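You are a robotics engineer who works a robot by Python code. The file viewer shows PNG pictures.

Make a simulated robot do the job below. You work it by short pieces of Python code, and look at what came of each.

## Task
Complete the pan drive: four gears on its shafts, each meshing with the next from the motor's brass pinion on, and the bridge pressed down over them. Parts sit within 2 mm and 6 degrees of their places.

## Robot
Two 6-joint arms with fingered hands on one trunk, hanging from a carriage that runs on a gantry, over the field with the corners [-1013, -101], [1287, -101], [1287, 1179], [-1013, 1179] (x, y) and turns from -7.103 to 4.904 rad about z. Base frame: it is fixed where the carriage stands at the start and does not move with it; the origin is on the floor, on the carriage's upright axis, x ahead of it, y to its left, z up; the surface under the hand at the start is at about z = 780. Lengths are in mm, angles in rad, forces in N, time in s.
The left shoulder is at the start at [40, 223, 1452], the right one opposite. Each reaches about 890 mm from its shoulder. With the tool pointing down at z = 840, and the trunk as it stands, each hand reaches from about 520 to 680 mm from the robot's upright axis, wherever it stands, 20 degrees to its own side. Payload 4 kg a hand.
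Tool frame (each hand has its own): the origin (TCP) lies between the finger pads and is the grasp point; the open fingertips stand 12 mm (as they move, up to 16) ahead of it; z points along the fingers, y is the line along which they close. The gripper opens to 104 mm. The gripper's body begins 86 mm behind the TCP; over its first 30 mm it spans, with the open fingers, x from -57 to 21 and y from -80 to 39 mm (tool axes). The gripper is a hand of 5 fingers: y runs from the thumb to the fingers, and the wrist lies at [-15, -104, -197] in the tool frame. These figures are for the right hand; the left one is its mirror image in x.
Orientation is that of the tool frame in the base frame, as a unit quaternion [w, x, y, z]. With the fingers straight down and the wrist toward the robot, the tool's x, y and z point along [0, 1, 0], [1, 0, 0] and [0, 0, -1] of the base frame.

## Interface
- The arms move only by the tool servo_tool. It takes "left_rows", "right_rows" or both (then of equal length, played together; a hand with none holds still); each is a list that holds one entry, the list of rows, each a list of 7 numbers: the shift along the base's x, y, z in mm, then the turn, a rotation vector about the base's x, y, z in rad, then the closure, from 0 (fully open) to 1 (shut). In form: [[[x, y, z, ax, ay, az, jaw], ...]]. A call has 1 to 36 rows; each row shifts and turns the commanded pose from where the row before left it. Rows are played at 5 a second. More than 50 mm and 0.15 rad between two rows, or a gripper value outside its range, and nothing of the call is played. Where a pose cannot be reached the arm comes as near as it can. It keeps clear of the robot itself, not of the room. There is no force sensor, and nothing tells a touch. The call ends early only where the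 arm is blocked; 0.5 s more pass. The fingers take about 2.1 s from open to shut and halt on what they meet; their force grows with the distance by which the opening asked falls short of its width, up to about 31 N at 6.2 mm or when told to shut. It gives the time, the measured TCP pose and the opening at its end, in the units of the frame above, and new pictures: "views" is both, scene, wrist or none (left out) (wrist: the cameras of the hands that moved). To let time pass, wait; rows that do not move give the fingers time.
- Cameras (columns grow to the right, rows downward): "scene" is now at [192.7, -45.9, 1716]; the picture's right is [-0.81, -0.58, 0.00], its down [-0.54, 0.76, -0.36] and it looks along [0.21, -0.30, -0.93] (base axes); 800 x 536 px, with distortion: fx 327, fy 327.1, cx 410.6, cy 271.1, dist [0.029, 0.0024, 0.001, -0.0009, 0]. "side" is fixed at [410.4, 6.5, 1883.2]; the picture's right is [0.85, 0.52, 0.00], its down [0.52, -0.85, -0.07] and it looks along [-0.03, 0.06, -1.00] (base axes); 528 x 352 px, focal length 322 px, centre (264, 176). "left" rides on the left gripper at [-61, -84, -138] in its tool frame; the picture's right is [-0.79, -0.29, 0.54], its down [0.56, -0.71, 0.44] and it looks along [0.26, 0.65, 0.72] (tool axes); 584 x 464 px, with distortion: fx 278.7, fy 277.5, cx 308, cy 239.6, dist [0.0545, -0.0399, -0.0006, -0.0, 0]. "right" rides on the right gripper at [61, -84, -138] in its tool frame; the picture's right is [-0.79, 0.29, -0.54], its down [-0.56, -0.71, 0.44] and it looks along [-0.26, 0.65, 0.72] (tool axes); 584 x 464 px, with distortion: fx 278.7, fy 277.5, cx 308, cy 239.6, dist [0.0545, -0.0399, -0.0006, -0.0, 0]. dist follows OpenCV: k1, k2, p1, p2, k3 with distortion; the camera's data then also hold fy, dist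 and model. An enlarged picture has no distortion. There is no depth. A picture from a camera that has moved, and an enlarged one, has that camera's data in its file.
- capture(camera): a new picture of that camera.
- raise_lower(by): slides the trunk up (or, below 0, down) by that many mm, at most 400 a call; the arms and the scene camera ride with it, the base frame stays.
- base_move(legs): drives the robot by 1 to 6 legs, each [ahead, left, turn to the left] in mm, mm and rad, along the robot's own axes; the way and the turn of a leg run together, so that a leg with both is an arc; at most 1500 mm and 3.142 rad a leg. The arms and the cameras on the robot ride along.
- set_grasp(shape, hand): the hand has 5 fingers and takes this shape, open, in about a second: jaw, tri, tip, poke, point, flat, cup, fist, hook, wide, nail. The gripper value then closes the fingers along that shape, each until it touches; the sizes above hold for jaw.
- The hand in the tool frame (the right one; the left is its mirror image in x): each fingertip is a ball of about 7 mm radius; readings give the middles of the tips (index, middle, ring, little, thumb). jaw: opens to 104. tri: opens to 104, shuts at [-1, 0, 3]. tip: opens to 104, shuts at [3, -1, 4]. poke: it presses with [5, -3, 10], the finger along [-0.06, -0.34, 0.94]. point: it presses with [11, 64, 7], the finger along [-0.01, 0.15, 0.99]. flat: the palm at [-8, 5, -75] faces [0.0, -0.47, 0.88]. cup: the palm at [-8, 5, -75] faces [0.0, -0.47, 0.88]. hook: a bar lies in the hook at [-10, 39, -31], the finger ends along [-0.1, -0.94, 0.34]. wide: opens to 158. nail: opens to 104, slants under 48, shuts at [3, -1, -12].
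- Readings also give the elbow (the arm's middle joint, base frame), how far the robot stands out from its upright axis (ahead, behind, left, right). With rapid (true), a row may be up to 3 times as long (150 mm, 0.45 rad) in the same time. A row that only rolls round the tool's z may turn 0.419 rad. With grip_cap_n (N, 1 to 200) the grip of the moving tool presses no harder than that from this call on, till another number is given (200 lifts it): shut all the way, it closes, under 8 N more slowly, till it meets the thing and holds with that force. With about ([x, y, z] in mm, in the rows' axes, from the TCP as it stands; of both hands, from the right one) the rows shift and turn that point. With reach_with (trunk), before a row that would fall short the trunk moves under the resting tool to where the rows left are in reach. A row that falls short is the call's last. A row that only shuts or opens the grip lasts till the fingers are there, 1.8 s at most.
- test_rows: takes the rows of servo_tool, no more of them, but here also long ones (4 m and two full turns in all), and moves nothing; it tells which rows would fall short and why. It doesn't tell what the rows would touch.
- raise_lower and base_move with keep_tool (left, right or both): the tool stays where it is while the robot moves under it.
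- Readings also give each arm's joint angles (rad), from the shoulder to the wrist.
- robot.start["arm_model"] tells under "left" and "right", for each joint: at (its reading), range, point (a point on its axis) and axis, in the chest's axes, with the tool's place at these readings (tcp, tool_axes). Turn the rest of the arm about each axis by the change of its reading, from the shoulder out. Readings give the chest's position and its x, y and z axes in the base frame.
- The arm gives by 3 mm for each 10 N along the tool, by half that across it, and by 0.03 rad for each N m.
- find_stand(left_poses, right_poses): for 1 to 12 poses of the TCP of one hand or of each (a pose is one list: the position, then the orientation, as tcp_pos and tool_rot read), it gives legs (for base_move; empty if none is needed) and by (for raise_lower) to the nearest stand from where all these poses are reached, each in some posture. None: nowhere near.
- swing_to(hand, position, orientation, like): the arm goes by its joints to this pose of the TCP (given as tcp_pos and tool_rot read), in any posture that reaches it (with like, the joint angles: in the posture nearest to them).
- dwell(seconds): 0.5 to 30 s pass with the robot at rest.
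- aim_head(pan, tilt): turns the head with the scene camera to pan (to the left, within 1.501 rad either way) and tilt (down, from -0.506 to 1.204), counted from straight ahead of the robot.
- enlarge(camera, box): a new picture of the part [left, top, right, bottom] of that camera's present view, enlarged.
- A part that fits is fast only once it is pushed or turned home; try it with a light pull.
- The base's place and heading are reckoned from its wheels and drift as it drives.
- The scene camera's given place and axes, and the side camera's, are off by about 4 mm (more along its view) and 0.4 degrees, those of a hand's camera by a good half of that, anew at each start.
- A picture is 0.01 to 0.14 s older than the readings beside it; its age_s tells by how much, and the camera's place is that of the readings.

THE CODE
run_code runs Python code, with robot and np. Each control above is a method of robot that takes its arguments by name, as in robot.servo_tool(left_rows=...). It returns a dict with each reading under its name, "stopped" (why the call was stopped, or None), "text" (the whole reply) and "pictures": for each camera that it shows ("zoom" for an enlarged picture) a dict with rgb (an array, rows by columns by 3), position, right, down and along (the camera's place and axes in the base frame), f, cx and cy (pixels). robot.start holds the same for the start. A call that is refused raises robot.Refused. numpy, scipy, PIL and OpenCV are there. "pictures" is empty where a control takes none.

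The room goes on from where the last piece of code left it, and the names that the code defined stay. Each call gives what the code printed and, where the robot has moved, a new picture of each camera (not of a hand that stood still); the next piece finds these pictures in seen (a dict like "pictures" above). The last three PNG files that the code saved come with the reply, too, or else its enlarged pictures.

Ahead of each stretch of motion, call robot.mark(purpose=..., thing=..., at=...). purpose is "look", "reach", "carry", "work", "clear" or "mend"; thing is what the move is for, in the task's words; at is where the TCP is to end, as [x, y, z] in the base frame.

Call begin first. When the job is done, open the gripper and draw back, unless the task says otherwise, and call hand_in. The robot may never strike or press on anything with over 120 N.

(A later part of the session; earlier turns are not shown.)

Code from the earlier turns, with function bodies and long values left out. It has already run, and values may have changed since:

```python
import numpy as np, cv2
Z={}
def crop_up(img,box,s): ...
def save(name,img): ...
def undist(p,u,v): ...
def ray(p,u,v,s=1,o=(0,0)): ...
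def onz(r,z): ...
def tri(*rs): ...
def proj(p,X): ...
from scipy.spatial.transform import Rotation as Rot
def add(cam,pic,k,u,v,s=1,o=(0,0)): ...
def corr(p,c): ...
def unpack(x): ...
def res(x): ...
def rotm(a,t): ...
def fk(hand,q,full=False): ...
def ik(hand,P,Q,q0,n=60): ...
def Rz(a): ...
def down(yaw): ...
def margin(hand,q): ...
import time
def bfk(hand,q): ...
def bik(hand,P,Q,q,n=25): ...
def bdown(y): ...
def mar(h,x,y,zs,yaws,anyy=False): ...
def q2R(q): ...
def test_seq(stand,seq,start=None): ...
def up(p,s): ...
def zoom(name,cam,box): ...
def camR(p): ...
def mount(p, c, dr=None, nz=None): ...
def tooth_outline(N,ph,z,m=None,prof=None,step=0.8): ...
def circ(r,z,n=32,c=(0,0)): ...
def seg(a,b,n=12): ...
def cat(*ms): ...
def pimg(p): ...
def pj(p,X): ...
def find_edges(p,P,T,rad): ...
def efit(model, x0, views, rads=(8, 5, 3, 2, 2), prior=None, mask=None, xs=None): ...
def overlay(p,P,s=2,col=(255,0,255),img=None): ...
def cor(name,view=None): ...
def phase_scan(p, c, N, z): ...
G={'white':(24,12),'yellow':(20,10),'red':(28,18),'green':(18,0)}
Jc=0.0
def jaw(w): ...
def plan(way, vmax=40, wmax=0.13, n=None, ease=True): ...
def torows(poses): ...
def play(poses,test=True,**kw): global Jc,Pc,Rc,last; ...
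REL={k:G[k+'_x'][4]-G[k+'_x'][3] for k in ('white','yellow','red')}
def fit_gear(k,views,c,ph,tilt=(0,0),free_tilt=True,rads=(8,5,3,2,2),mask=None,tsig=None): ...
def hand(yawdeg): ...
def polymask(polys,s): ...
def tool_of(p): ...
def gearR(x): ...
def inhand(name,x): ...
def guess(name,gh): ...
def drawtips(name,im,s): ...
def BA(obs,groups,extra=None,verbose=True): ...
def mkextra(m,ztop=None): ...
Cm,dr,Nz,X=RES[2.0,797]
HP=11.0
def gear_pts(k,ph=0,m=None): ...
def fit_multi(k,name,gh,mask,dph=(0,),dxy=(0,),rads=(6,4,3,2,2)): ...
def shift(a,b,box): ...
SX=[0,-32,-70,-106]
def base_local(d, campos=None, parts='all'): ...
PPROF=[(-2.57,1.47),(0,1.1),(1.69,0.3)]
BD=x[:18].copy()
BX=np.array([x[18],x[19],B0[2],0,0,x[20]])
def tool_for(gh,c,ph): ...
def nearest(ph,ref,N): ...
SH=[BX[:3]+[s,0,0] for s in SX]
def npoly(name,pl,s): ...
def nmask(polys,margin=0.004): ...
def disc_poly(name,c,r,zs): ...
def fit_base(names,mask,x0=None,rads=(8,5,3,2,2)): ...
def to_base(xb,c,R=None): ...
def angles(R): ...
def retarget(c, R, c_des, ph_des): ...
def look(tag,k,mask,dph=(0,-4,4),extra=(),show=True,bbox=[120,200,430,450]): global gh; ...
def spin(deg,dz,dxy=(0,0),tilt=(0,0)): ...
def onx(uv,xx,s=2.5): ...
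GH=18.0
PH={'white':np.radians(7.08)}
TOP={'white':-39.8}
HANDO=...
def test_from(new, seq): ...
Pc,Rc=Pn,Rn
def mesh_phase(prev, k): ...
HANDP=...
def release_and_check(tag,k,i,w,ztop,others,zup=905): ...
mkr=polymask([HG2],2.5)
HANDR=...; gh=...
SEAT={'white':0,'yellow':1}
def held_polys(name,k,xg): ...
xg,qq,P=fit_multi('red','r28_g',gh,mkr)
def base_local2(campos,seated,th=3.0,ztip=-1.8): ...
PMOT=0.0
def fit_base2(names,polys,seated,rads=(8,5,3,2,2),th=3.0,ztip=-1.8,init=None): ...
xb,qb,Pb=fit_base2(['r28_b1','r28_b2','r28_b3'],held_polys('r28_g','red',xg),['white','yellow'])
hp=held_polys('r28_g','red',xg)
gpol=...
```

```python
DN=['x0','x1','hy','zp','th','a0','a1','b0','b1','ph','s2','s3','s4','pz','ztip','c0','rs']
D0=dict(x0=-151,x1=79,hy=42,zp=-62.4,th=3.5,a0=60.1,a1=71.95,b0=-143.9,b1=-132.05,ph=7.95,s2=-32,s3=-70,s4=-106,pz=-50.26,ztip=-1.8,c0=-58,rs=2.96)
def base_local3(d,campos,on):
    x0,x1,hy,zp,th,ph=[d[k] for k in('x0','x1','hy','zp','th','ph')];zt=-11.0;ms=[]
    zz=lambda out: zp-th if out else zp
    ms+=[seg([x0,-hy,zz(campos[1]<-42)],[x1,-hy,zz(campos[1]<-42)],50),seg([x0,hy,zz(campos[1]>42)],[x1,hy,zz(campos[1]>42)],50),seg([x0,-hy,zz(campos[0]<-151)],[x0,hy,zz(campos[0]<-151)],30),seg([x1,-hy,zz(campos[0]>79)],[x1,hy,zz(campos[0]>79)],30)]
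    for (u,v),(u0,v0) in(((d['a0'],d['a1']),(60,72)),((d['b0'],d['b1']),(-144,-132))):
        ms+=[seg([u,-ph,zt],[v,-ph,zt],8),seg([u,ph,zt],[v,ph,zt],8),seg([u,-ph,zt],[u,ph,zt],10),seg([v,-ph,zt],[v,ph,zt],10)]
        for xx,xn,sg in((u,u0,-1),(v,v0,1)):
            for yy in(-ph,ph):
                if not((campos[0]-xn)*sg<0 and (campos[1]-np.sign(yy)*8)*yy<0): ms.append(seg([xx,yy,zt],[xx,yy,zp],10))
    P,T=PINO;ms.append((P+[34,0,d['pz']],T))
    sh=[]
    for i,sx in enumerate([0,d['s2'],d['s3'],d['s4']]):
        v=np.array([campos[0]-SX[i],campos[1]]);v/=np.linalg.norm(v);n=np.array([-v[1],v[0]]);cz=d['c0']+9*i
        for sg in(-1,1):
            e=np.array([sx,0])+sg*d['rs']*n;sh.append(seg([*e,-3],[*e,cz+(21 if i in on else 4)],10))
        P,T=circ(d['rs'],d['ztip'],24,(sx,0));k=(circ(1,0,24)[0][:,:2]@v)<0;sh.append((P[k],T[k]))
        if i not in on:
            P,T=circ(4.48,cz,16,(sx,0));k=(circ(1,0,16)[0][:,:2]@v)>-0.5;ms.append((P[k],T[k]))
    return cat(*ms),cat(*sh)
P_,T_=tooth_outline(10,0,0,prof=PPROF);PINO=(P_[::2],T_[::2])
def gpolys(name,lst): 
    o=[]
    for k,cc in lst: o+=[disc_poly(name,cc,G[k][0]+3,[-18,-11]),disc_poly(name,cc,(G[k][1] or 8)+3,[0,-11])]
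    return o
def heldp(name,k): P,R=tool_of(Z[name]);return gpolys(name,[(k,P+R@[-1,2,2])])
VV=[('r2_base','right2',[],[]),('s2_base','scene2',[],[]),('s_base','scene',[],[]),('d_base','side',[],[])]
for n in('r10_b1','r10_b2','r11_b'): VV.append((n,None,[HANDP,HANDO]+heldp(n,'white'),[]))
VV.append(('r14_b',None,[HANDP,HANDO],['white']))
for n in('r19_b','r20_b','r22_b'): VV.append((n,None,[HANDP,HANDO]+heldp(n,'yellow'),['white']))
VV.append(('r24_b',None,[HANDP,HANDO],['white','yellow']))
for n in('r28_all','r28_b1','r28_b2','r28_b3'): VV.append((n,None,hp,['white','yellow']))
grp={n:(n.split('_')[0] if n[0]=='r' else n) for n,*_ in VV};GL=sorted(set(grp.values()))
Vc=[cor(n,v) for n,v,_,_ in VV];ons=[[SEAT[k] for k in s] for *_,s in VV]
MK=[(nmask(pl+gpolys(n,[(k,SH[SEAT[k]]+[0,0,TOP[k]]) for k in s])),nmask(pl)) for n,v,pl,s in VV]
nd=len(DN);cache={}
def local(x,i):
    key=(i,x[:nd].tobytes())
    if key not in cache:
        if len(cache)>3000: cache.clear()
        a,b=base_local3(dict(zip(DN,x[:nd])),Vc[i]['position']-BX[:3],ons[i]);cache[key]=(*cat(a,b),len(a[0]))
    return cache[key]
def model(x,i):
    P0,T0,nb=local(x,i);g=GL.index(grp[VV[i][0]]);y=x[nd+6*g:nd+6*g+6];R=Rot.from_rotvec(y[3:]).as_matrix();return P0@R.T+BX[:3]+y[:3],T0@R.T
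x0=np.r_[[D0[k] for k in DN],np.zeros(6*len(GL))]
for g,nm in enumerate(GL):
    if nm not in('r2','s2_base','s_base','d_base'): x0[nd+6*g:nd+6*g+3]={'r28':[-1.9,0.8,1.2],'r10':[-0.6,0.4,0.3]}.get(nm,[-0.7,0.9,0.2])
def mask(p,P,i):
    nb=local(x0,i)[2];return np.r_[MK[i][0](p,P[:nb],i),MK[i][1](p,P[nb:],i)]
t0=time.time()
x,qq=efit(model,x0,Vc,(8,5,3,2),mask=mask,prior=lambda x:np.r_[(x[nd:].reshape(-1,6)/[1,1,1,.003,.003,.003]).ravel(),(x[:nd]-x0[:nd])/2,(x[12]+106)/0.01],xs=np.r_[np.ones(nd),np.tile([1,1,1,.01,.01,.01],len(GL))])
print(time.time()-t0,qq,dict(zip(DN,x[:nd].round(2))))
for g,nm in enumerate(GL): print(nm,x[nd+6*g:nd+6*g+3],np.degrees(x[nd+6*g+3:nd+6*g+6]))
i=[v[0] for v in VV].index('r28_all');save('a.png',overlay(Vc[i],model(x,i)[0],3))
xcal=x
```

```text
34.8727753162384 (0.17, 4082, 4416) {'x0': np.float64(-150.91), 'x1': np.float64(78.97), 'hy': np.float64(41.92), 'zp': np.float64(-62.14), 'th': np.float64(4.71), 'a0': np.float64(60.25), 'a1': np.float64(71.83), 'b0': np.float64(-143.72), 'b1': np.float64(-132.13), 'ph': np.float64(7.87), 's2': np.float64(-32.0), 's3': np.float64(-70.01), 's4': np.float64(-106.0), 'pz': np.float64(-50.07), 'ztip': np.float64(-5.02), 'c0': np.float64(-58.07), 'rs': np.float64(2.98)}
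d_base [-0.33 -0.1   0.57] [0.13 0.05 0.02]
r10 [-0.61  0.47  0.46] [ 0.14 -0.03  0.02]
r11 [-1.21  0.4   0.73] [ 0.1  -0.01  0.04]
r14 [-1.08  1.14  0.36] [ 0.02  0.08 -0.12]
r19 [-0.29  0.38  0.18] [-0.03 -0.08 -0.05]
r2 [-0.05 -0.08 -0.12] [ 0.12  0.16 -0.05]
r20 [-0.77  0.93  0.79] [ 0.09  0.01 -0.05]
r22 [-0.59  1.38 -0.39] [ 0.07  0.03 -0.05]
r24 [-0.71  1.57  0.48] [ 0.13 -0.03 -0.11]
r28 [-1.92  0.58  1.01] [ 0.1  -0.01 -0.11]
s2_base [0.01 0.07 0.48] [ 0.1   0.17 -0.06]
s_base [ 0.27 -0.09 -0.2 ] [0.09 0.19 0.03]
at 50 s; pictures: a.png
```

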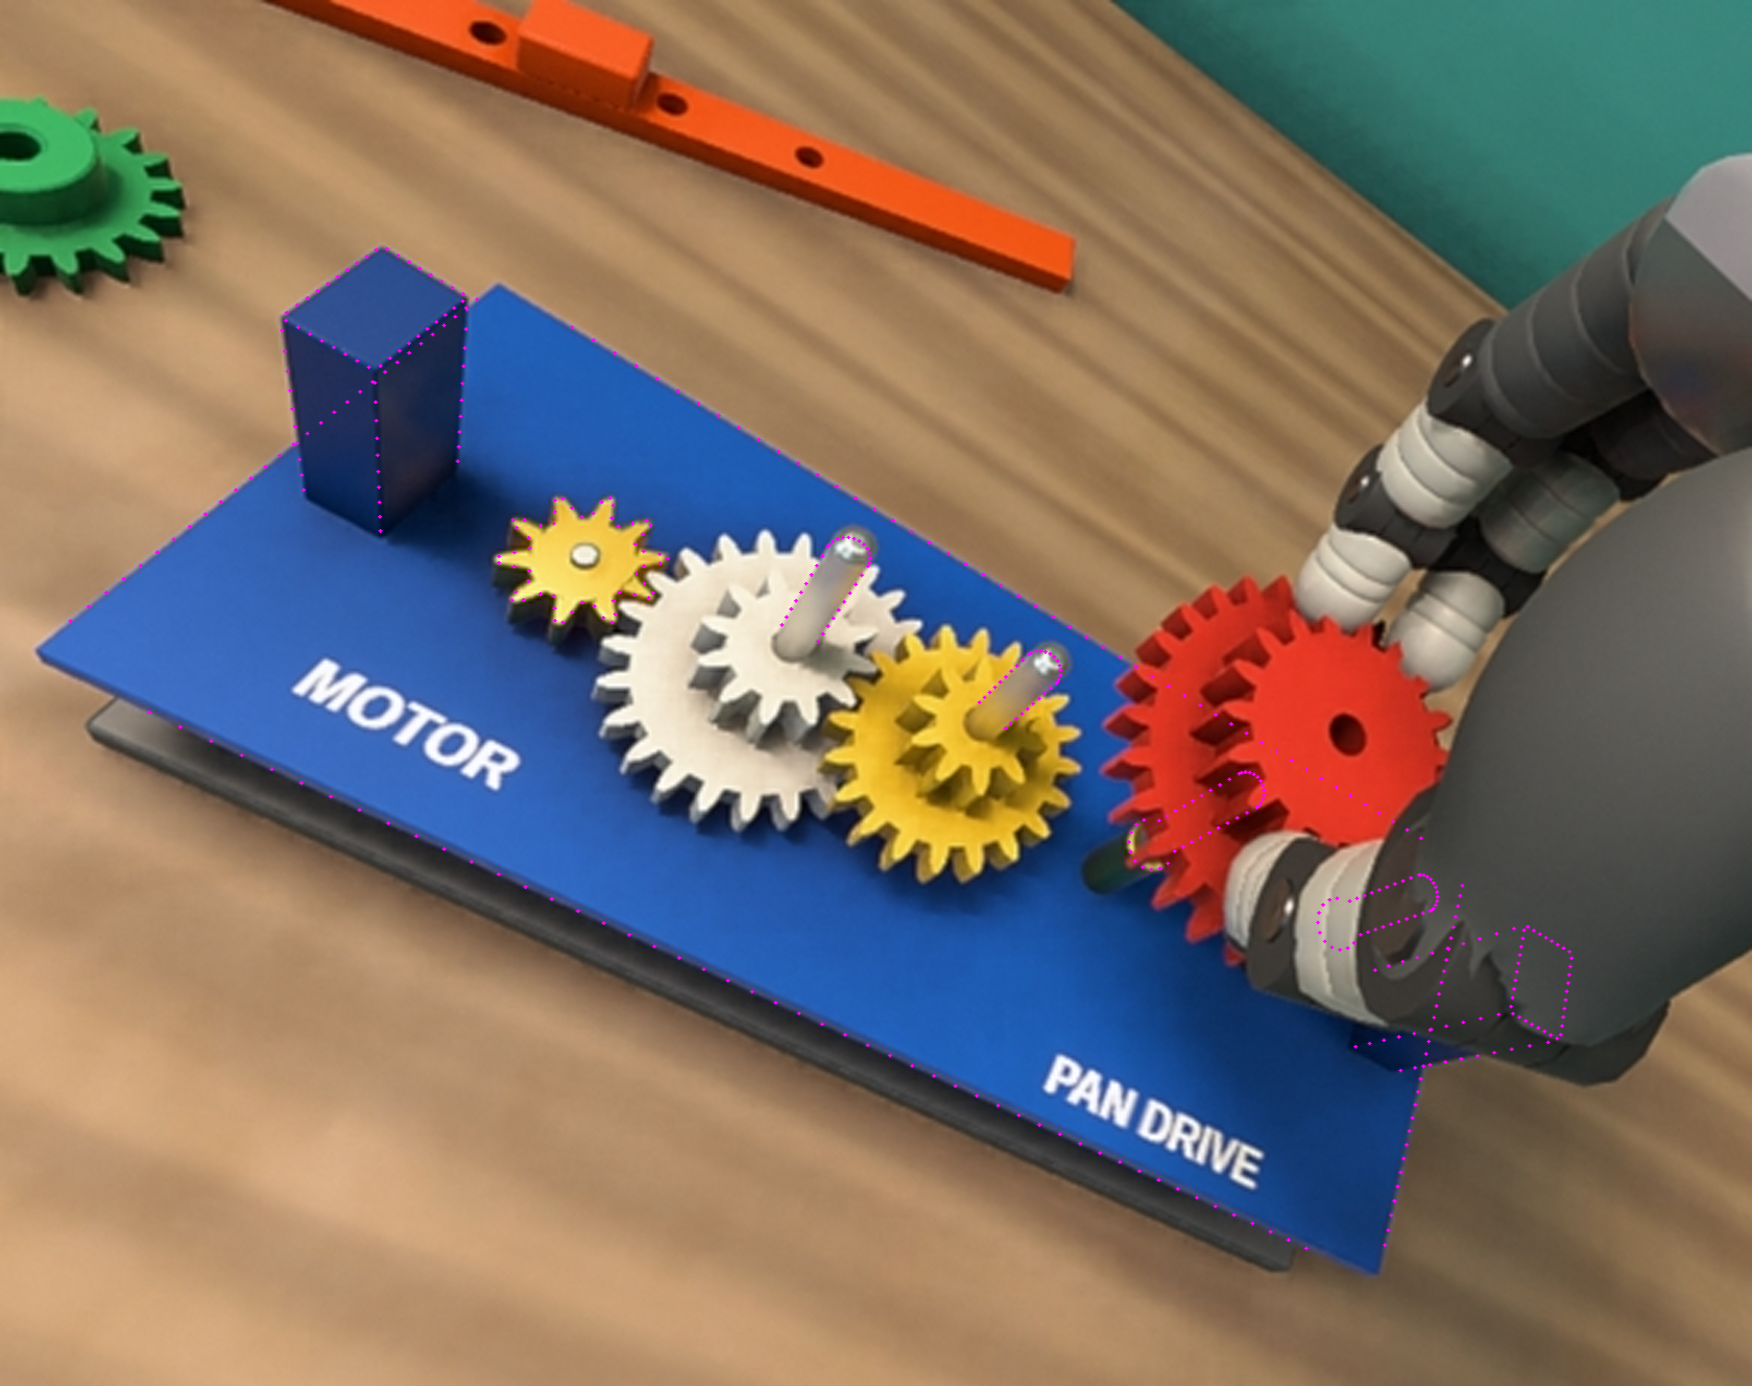

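```python
DC=dict(zip(DN,xcal[:nd]));DC['ztip']=-2.0
def fit_base3(names,polys,seated,rads=(8,5,3,2,2),init=(-1,0.9,0.4)):
    V=[cor(n) for n in names]
    a,b=base_local3(DC,V[0]['position']-BX[:3],[SEAT[k] for k in seated]);P0,T0=cat(a,b);nb=len(a[0])
    gp=[(gear_pts(k)[0][::2],gear_pts(k)[1][::2]) for k in seated]
    m1=nmask(polys+gpolys(names[0],[(k,SH[SEAT[k]]+[0,0,TOP[k]]) for k in seated]));m2=nmask(polys)
    def mask(p,P,i): return np.r_[m1(p,P[:nb],i),m2(p,P[nb:],i)]
    def model(x,i):
        ms=[(P0,T0)]
        for j,k in enumerate(seated):
            Rk=Rz(x[6+4*j+3]);ms.append((gp[j][0]@Rk.T+[SX[SEAT[k]],0,TOP[k]]+x[6+4*j:9+4*j],gp[j][1]@Rk.T))
        P,T=cat(*ms);R=Rot.from_rotvec(x[3:6]).as_matrix();return P@R.T+x[:3],T@R.T
    x0=np.r_[BX[:3]+init,0,0,0,np.concatenate([[0,0,0,PH[k]] for k in seated])]
    pr=lambda x:np.r_[(x[3:6]-[0.001,0,-0.0013])/0.002,np.concatenate([x[6+4*j:9+4*j]/[0.15,0.15,0.4] for j in range(len(seated))])]
    x,qq=efit(model,x0,V,rads,mask=mask,prior=pr,xs=np.r_[1,1,1,.01,.01,.01,np.tile([1,1,1,.03],len(seated))])
    return x,qq,model(x,0)[0]
def look2(tag,k,mask,seated,dph=(0,-3,3),show=True,bbox=[90,190,400,440]):
    global gh
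    zoom(tag+'_g','right',[230,230,380,370]);zoom(tag+'_b','right',bbox)
    xg,qq,P=fit_multi(k,tag+'_g',gh,mask,dph=dph,dxy=(0,-1,1));g2=inhand(tag+'_g',xg)
    print('gear fit',qq,'in hand',g2[0],'moved',g2[0]-gh[0],np.degrees(Rot.from_matrix(g2[1]@gh[1].T).as_rotvec()));gh=g2
    xb,qb,Pb=fit_base3([tag+'_b'],held_polys(tag+'_g',k,xg),seated);c,R=to_base(xb,xg[:3],gearR(xg))
    print('base fit',qb,xb[:3]-BX[:3],np.degrees(xb[3:6]),'seated',[(xb[6+4*j:9+4*j].round(2).tolist(),round(np.degrees(xb[9+4*j]),2)) for j in range(len(seated))],'\n GEAR in base',c,angles(R))
    if show:
        q=cor(tag+'_b');save('a.png',overlay(q,Pb,2,img=overlay(q,P[::2],2,col=(0,255,0))))
    return c,R,xb
c,R,xb=look2('r29','red',mkr,['white','yellow'],show=False)
phr=nearest(mesh_phase('yellow','red'),np.radians(-9),28);print(np.degrees(phr))
Pt,Rt=retarget(c,R,[SX[2]+0.25,0.25,GH+2.2],phr)
r=play(plan([(Pt,Rt,Jc)],n=2,ease=False))
c,R,xb=look2('r30','red',mkr,['white','yellow'])
```

```text
gear fit (0.12, 280, 294) in hand [-0.51 -0.71  2.87] moved [ 0. -0. -0.] [-0.   -0.01  0.  ]
base fit (0.17, 534, 565) [-1.99  0.43  1.19] [ 0.31 -0.04 -0.08] seated [([0.02, 0.51, 0.53], np.float64(6.97)), ([0.26, 0.48, 0.22], np.float64(-0.28))] 
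 GEAR in base [-70.03   0.14  23.47] [-9.73 -0.71  0.98]
-9.55303480697431
t 50.5 stopped None cmd [ 354.07 -101.05  906.64] tcp-cmd [ 0.03 -0.45 -1.04] cam-based [ 0.2  -1.13 -0.54] rot err deg [-0.03 -0.12  0.05] width 32.2
 tips [[7.1, 22.0, 4.2], [-10.1, 22.5, 3.3], [-27.5, 15.7, -0.3], [-46.3, 17.3, -12.5], [-0.4, -23.8, 2.8]] q [-0.37, 0.188, 0.0, 1.838, -0.487, -1.368, 1.508]
gear fit (0.12, 275, 292) in hand [-0.54 -0.71  2.88] moved [-0.03 -0.    0.01] [-0.02 -0.06  0.01]
base fit (0.17, 543, 574) [ 0.15 -0.03  0.64] [ 0.29 -0.05 -0.1 ] seated [([0.0, 0.49, 0.56], np.float64(6.95)), ([0.22, 0.4, 0.1], np.float64(-0.3))] 
 GEAR in base [-69.2   -0.3   20.64] [-9.69  0.26 -0.24]
at 50 s; pictures: scene, side, a.png
```

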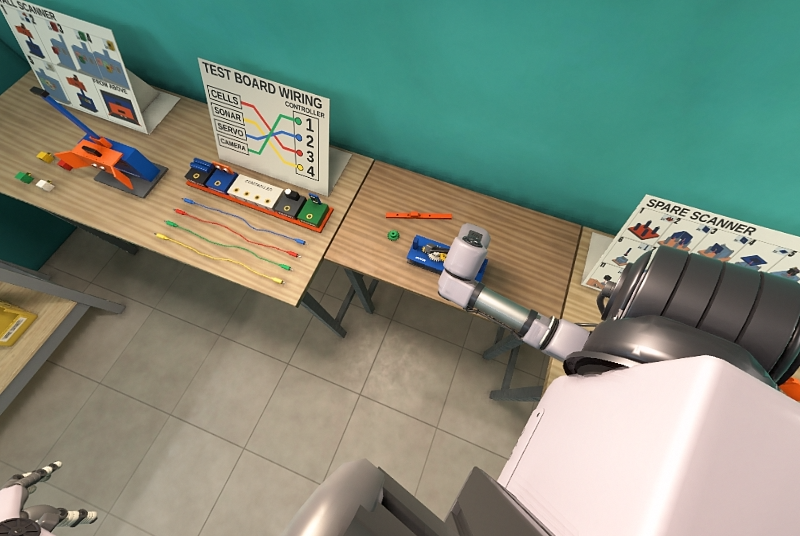

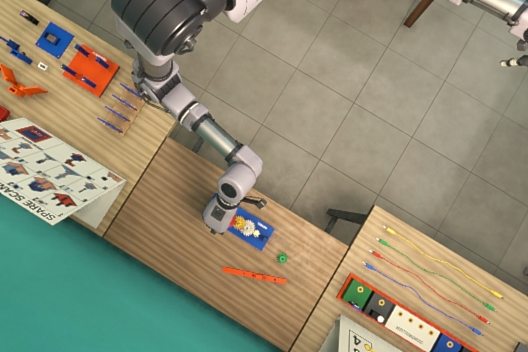

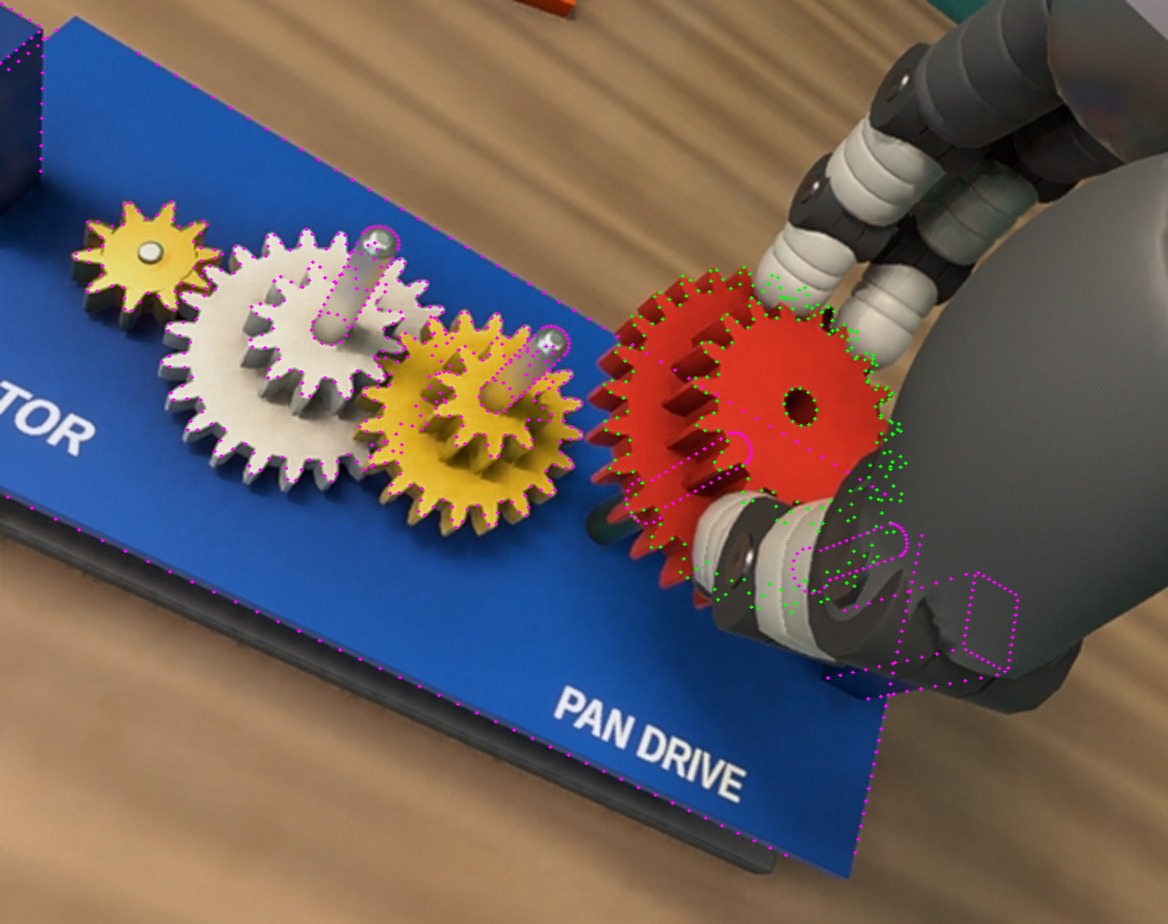

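```python
Pt,Rt=spin(0.1,-1.0,(-0.4,0.5))
r=play([(Pt,Rt,Jc)]+[(Pt-[0,0,d],Rt,Jc) for d in (2,4,6.5,9,12)])
c,R,xb=look2('r31','red',mkr,['white','yellow'],show=False)
if r['stopped'] is None and abs(c[2]-7.6)<1.8 and np.hypot(c[0]-SX[2],c[1])<1.0:
    Pt,Rt=spin(np.degrees(phr)-angles(R)[0],-9.5-c[2])
    r=play(plan([(Pt,Rt,Jc)],vmax=5))
    c,R,xb=look2('r32','red',mkr,['white','yellow'],bbox=[90,180,400,430])
```

```text
t 51.9 stopped None cmd [ 353.67 -100.55  893.64] tcp-cmd [-0.77 -0.55 -0.24] cam-based [-0.86 -0.94 -0.94] rot err deg [-0.03 -0.01 -0.05] width 32.2
 tips [[7.1, 22.0, 4.2], [-10.1, 22.5, 3.3], [-27.5, 15.7, -0.3], [-46.3, 17.3, -12.5], [-0.4, -23.8, 2.8]] q [-0.367, 0.18, 0.0, 1.792, -0.499, -1.333, 1.524]
gear fit (0.13, 275, 293) in hand [-0.5  -0.69  2.87] moved [ 0.03  0.02 -0.01] [-0.06  0.07 -0.02]
base fit (0.18, 511, 539) [-0.69 -0.1   0.44] [ 0.31 -0.07 -0.03] seated [([0.0, 0.42, 0.25], np.float64(6.99)), ([0.21, 0.43, 0.04], np.float64(-0.35))] 
 GEAR in base [-70.09   0.38   7.65] [-9.65  0.15 -0.17]
t 53.4 stopped None cmd [ 353.67 -100.55  876.49] tcp-cmd [-0.97  0.25  0.31] cam-based [-0.02 -0.64 -0.18] rot err deg [-0.03 -0.12  0.32] width 32.2
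 tips [[7.1, 22.0, 4.2], [-10.1, 22.5, 3.3], [-27.5, 15.7, -0.3], [-46.3, 17.3, -12.5], [-0.4, -23.8, 2.8]] q [-0.36, 0.171, 0.0, 1.733, -0.513, -1.279, 1.541]
gear fit (0.13, 265, 289) in hand [-0.5  -0.7   2.85] moved [ 0.   -0.01 -0.02] [-0.06 -0.18 -0.02]
base fit (0.16, 483, 520) [ 0.3  -0.13  0.79] [ 0.08  0.01 -0.1 ] seated [([-0.0, 0.41, 0.38], np.float64(6.97)), ([0.25, 0.33, 0.05], np.float64(-0.27))] 
 GEAR in base [-69.92   0.18  -9.09] [-9.16  0.3  -0.02]
at 53 s; pictures: scene, right, side, a.png
```

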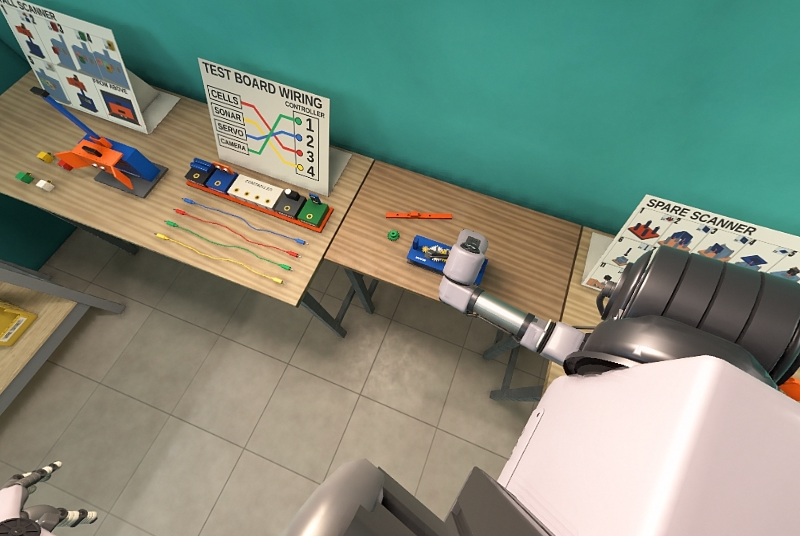

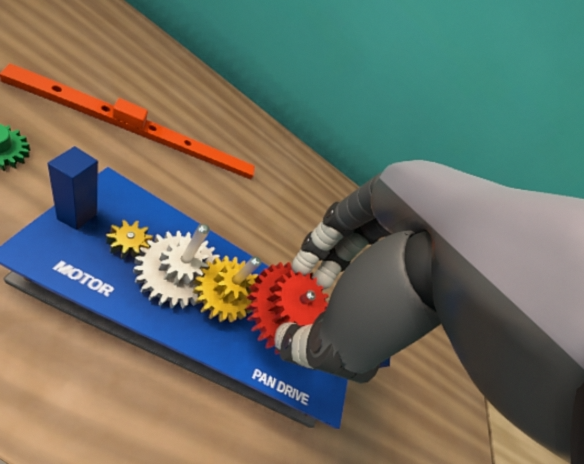

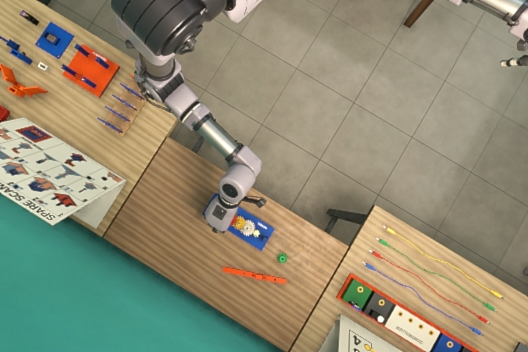

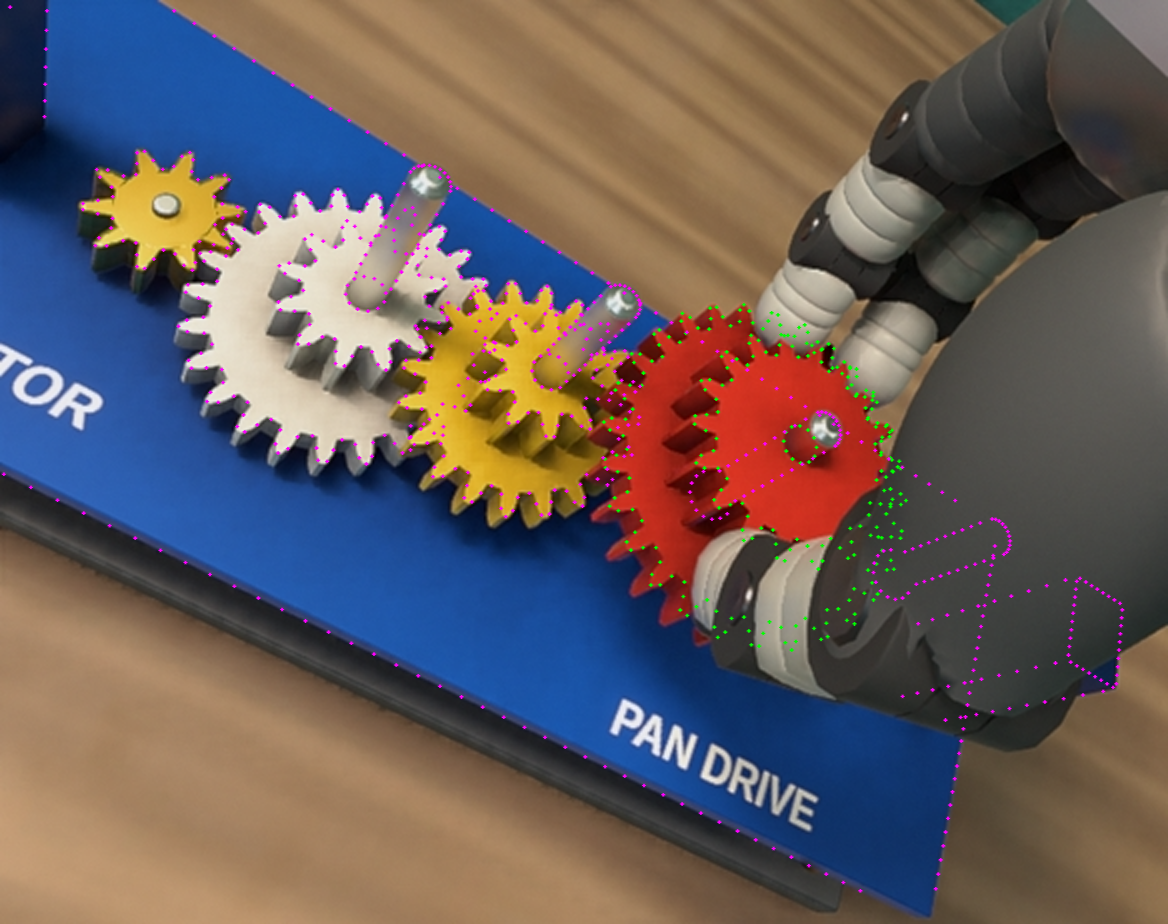

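```python
Pt,Rt=spin(-0.3,-21.9-c[2])
r=play(plan([(Pt,Rt,Jc)],vmax=3.2))
c,R,xb=look2('r33','red',mkr,['white','yellow'],bbox=[90,170,400,420],show=False)
p=zoom('r33_m','right',[200,245,300,330]);save('b.png',up(p,2))
```

```text
t 55.1 stopped None cmd [ 353.67 -100.55  863.68] tcp-cmd [ 0.03 -0.85  0.52] cam-based [-1.76 -0.02  0.03] rot err deg [-0.03 -0.01  0.16] width 32.2
 tips [[7.1, 22.0, 4.2], [-10.1, 22.5, 3.3], [-27.5, 15.7, -0.3], [-46.3, 17.3, -12.5], [-0.4, -23.8, 2.8]] q [-0.347, 0.162, 0.0, 1.681, -0.527, -1.248, 1.567]
gear fit (0.16, 257, 283) in hand [-0.52 -0.73  2.75] moved [-0.01 -0.03 -0.1 ] [-0.17 -0.22  0.01]
base fit (0.17, 463, 493) [-1.9   0.87  1.12] [ 0.21 -0.06 -0.11] seated [([0.02, 0.4, 0.23], np.float64(6.99)), ([0.25, 0.41, 0.02], np.float64(-0.29))] 
 GEAR in base [-69.7    0.04 -21.9 ] [-9.7   0.01  0.21]
at 55 s; pictures: scene, right, side, b.png
```

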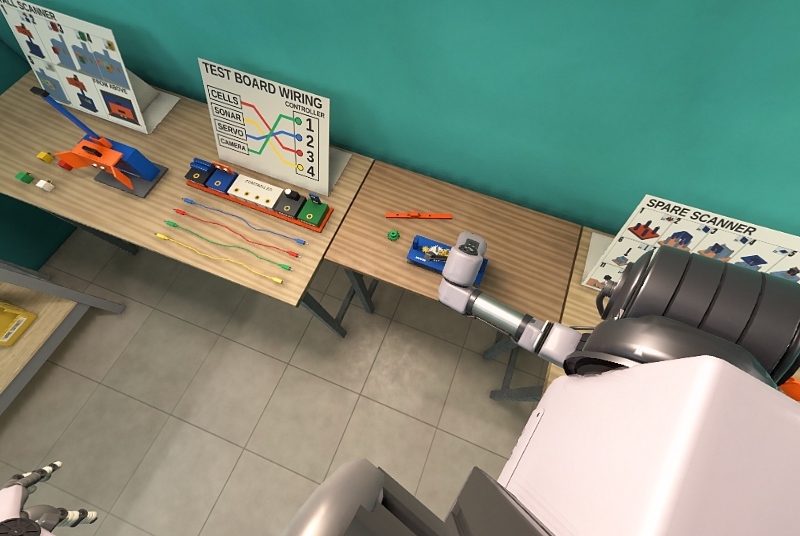

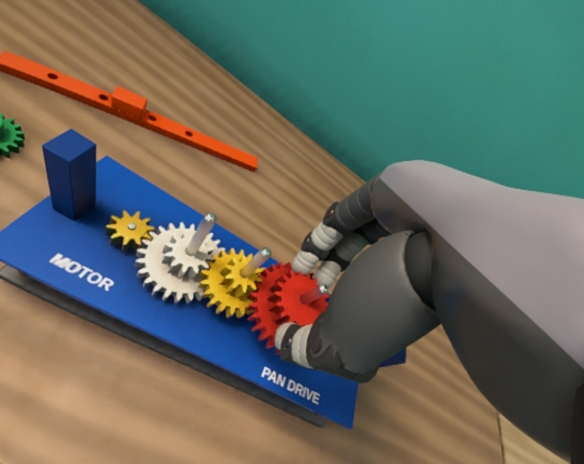

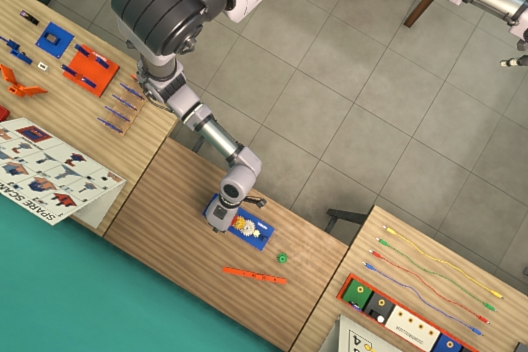

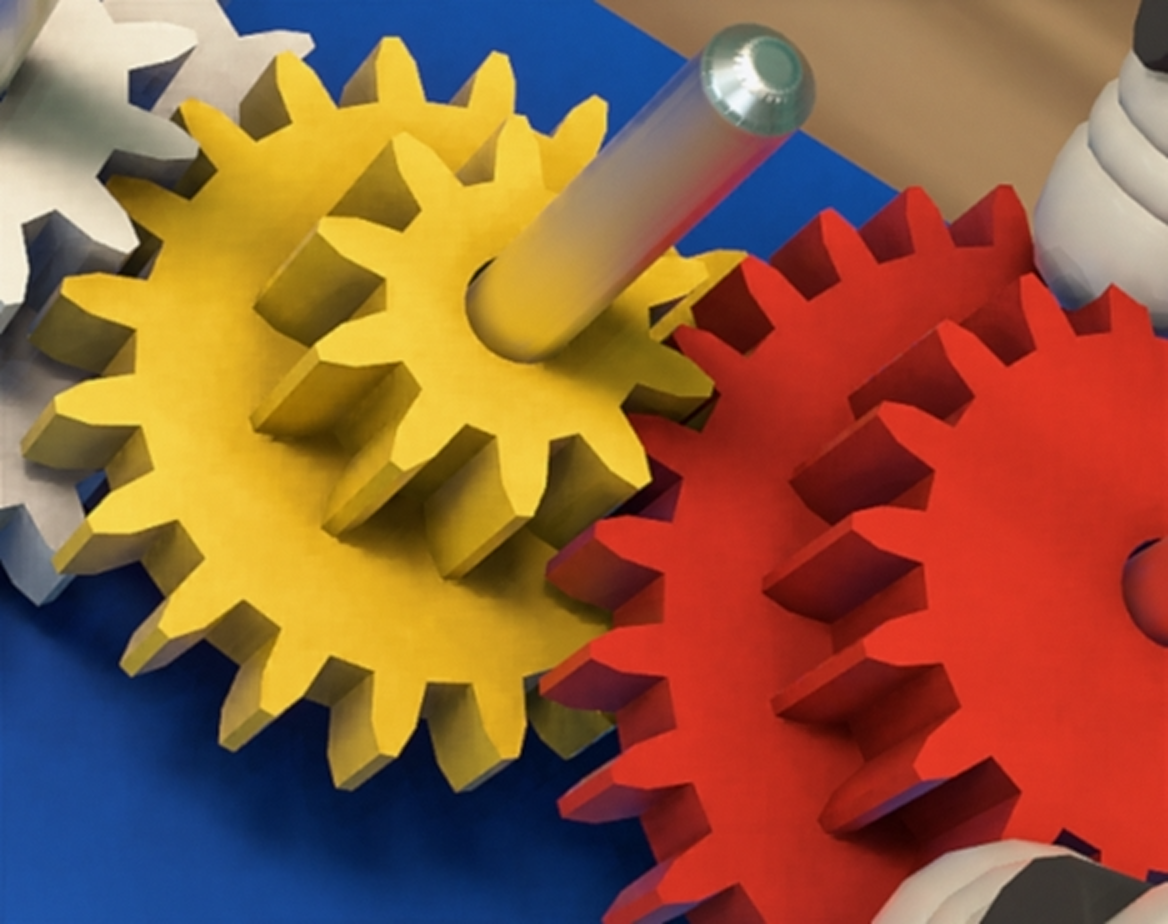

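```python
SEAT['red']=2;SEAT['green']=3
robot.mark(purpose='clear',thing='red gear',at=[354,-100,905])
P0_=Pc.copy();H=905-P0_[2]
r=play([(P0_+[0,0,0.5],Rc,jaw(46))]+[(P0_+[0,0,d],Rc,jaw(46)) for d in np.array([0.08,0.35,0.72,1])*H])
zoom('r34_g','right',[200,235,345,380]);zoom('r34_b','right',[90,190,400,440])
PH['red']=np.radians(-9.7);TOP['red']=-21.8
xb,qb,Pb=fit_base3(['r34_b','r34_g'],[HANDR,HANDO,HANDP],['white','yellow','red']);print(qb,xb[:3]-BX[:3],[(xb[6+4*j:9+4*j].round(2).tolist(),round(np.degrees(xb[9+4*j]),2)) for j in range(3)])
PH['red']=xb[17];print('green phase',np.degrees(mesh_phase('red','green')))
save('a.png',overlay(cor('r34_g'),Pb,2))
V=[cor('s_green','scene'),cor('d_green','side'),cor('r_green','right'),cor('r2_green','right2'),cor('r10_green')]
c0=X['green']+[0,0,1];ph0=phase_scan(V[1],c0,18,c0[2]-11)
def model(x,i):
    P,T=cat(tooth_outline(18,x[3],-x[4]),circ(x[5],0,48),circ(x[6],0,24));return P+x[:3]+x[7+3*i:10+3*i],T
x,qq=efit(model,np.r_[c0,ph0,11,9.5,4.1,np.zeros(15)],V,rads=(8,6,4,3,2,2),prior=lambda x:x[7:]/0.3);print(qq,x[:3],np.degrees(x[3]),x[4:7],x[7:])
save('b.png',np.hstack([overlay(V[i],model(x,i)[0],1.5) for i in(2,4)]));xgr=x
```

```text
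t 57.5 stopped None cmd [ 353.67 -100.55  905.  ] tcp-cmd [ 0.33 -0.65  0.2 ] cam-based [-1.86 -0.72 -0.19] rot err deg [-0.03 -0.12  0.16] width 45.4
 tips [[8.3, 29.7, 4.7], [-10.6, 30.4, 3.7], [-28.7, 30.9, 0.4], [-49.1, 29.8, -12.2], [0.4, -30.6, 3.4]] q [-0.372, 0.187, 0.0, 1.834, -0.489, -1.367, 1.508]
(0.18, 1198, 1268) [-1.47  0.22  0.72] [([0.02, 0.38, 0.19], np.float64(7.03)), ([0.25, 0.39, -0.06], np.float64(-0.33)), ([0.33, 0.2, 0.0], np.float64(-9.85))]
green phase -8.009025523426782
(0.16, 1265, 1311) [ 575.84 -131.53  795.97] 8.040473771639437 [11.07  9.49  4.17] [ 0.18  0.01 -0.05 -0.04 -0.06  0.   -0.   -0.02  0.06  0.04  0.02 -0.1  -0.09  0.51  0.35]
at 57 s; pictures: scene, right, side, a.png, b.png
```

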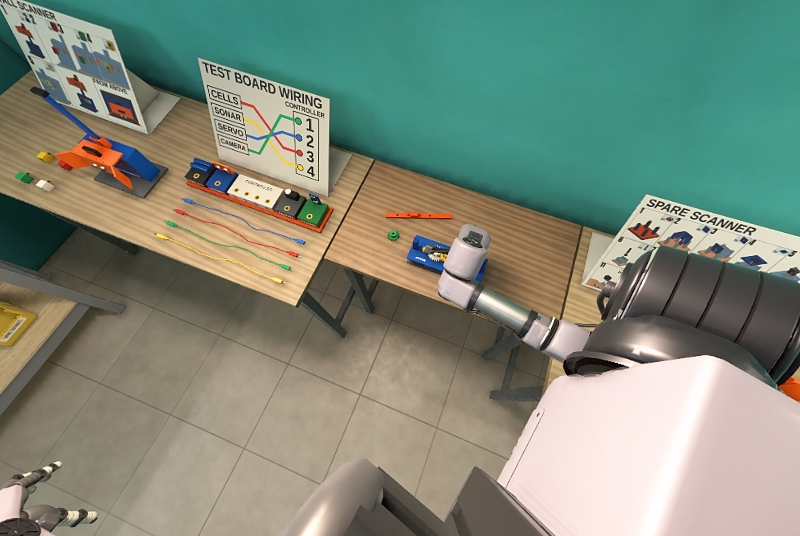

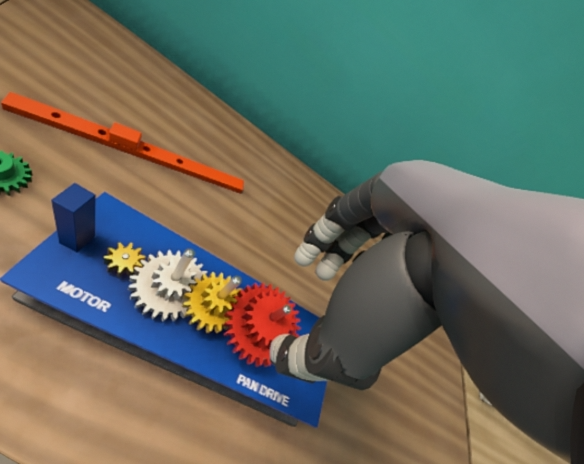

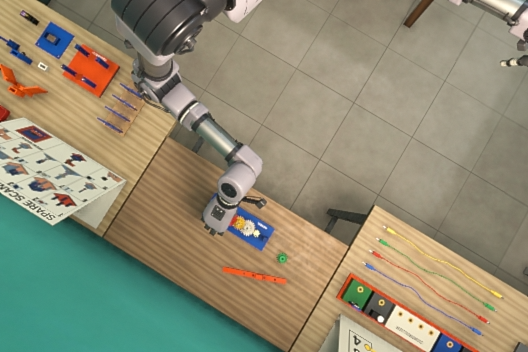

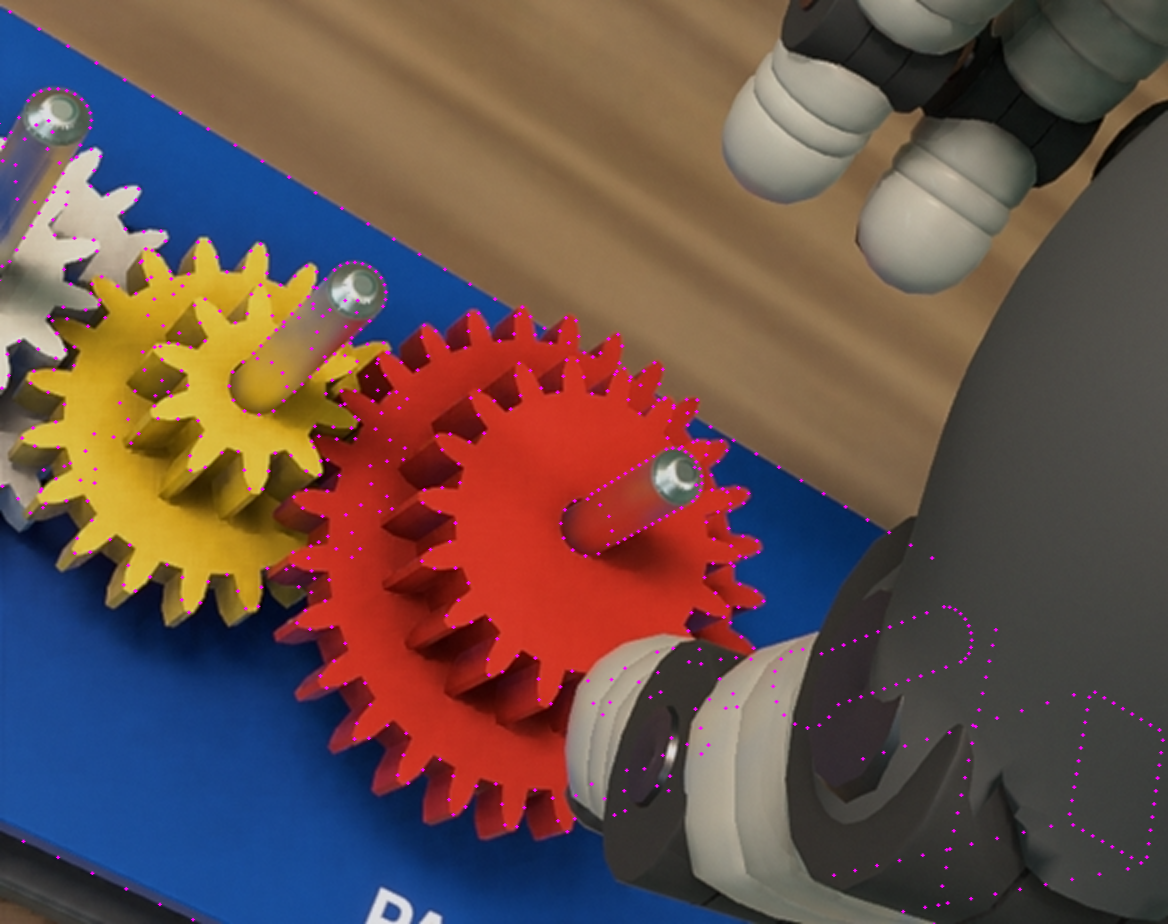

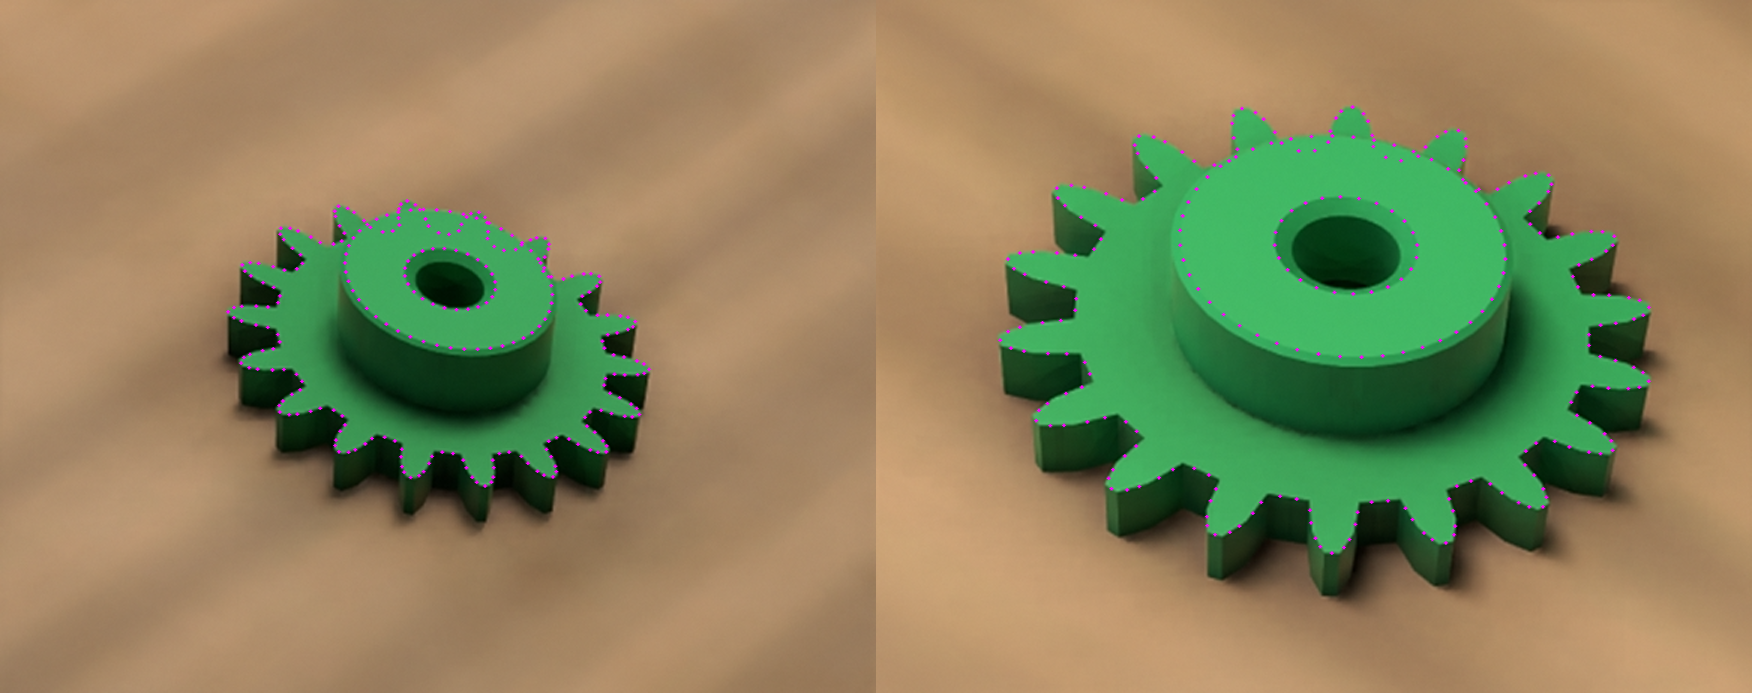

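```python
HG=11.05;RH=9.5
def gear_pts(k,ph=0,m=None):
    N1,N2=G[k]
    if N2: return cat(tooth_outline(N1,ph,-HP,m),tooth_outline(N2,ph+REL[k],0,m),circ(3.14,0,24))
    return cat(tooth_outline(N1,ph,-HG,m),circ(RH,0,48),circ(4.17,0,32))
GOFF=np.array([-1.2,1.2,1.7])
Rg=hand(-64);cg=np.array([575.5,-130.8,797.0]);Pg=cg-Rg@GOFF+[0.6,0,0.8]
robot.mark(purpose='reach',thing='green gear',at=Pg.tolist())
r=play(plan([([530,-122,905],Rg,jaw(32)),([572,-129,868],Rg,jaw(29)),(Pg+[0,0,35],Rg,jaw(29)),(Pg+[0,0,16],Rg,jaw(29))],vmax=34))
zoom('r35_g','right',[225,230,375,370])
xy,qq,P=fit_gear('green',[cor('r35_g')],cg,np.radians(8),rads=(14,12,10,8,6,4,3,2,2),mask=nmask([HANDO,HANDP]));print(xy[:3],np.degrees(xy[3:]),qq,inhand('r35_g',xy)[0])
save('a.png',overlay(cor('r35_g'),P,2))
```

```text
t 59.9 stopped None cmd [ 576.63 -129.14  815.46] tcp-cmd [-0.33 -0.06 -0.16] cam-based [-0.84  1.02 -1.04] rot err deg [-0.27  0.17  0.23] width 31.3
 tips [[7.8, 22.0, 4.2], [-10.1, 22.0, 3.7], [-28.1, 22.0, -0.5], [-48.1, 22.8, -12.1], [-0.5, -22.6, 3.2]] q [0.255, 0.096, 0.0, 0.878, -0.621, -0.763, 1.244]
[ 575.28 -130.48  797.43] [8.01 0.33 0.23] (0.15, 155, 166) [-1.11  0.4  17.68]
at 60 s; pictures: scene, right, side, a.png
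```

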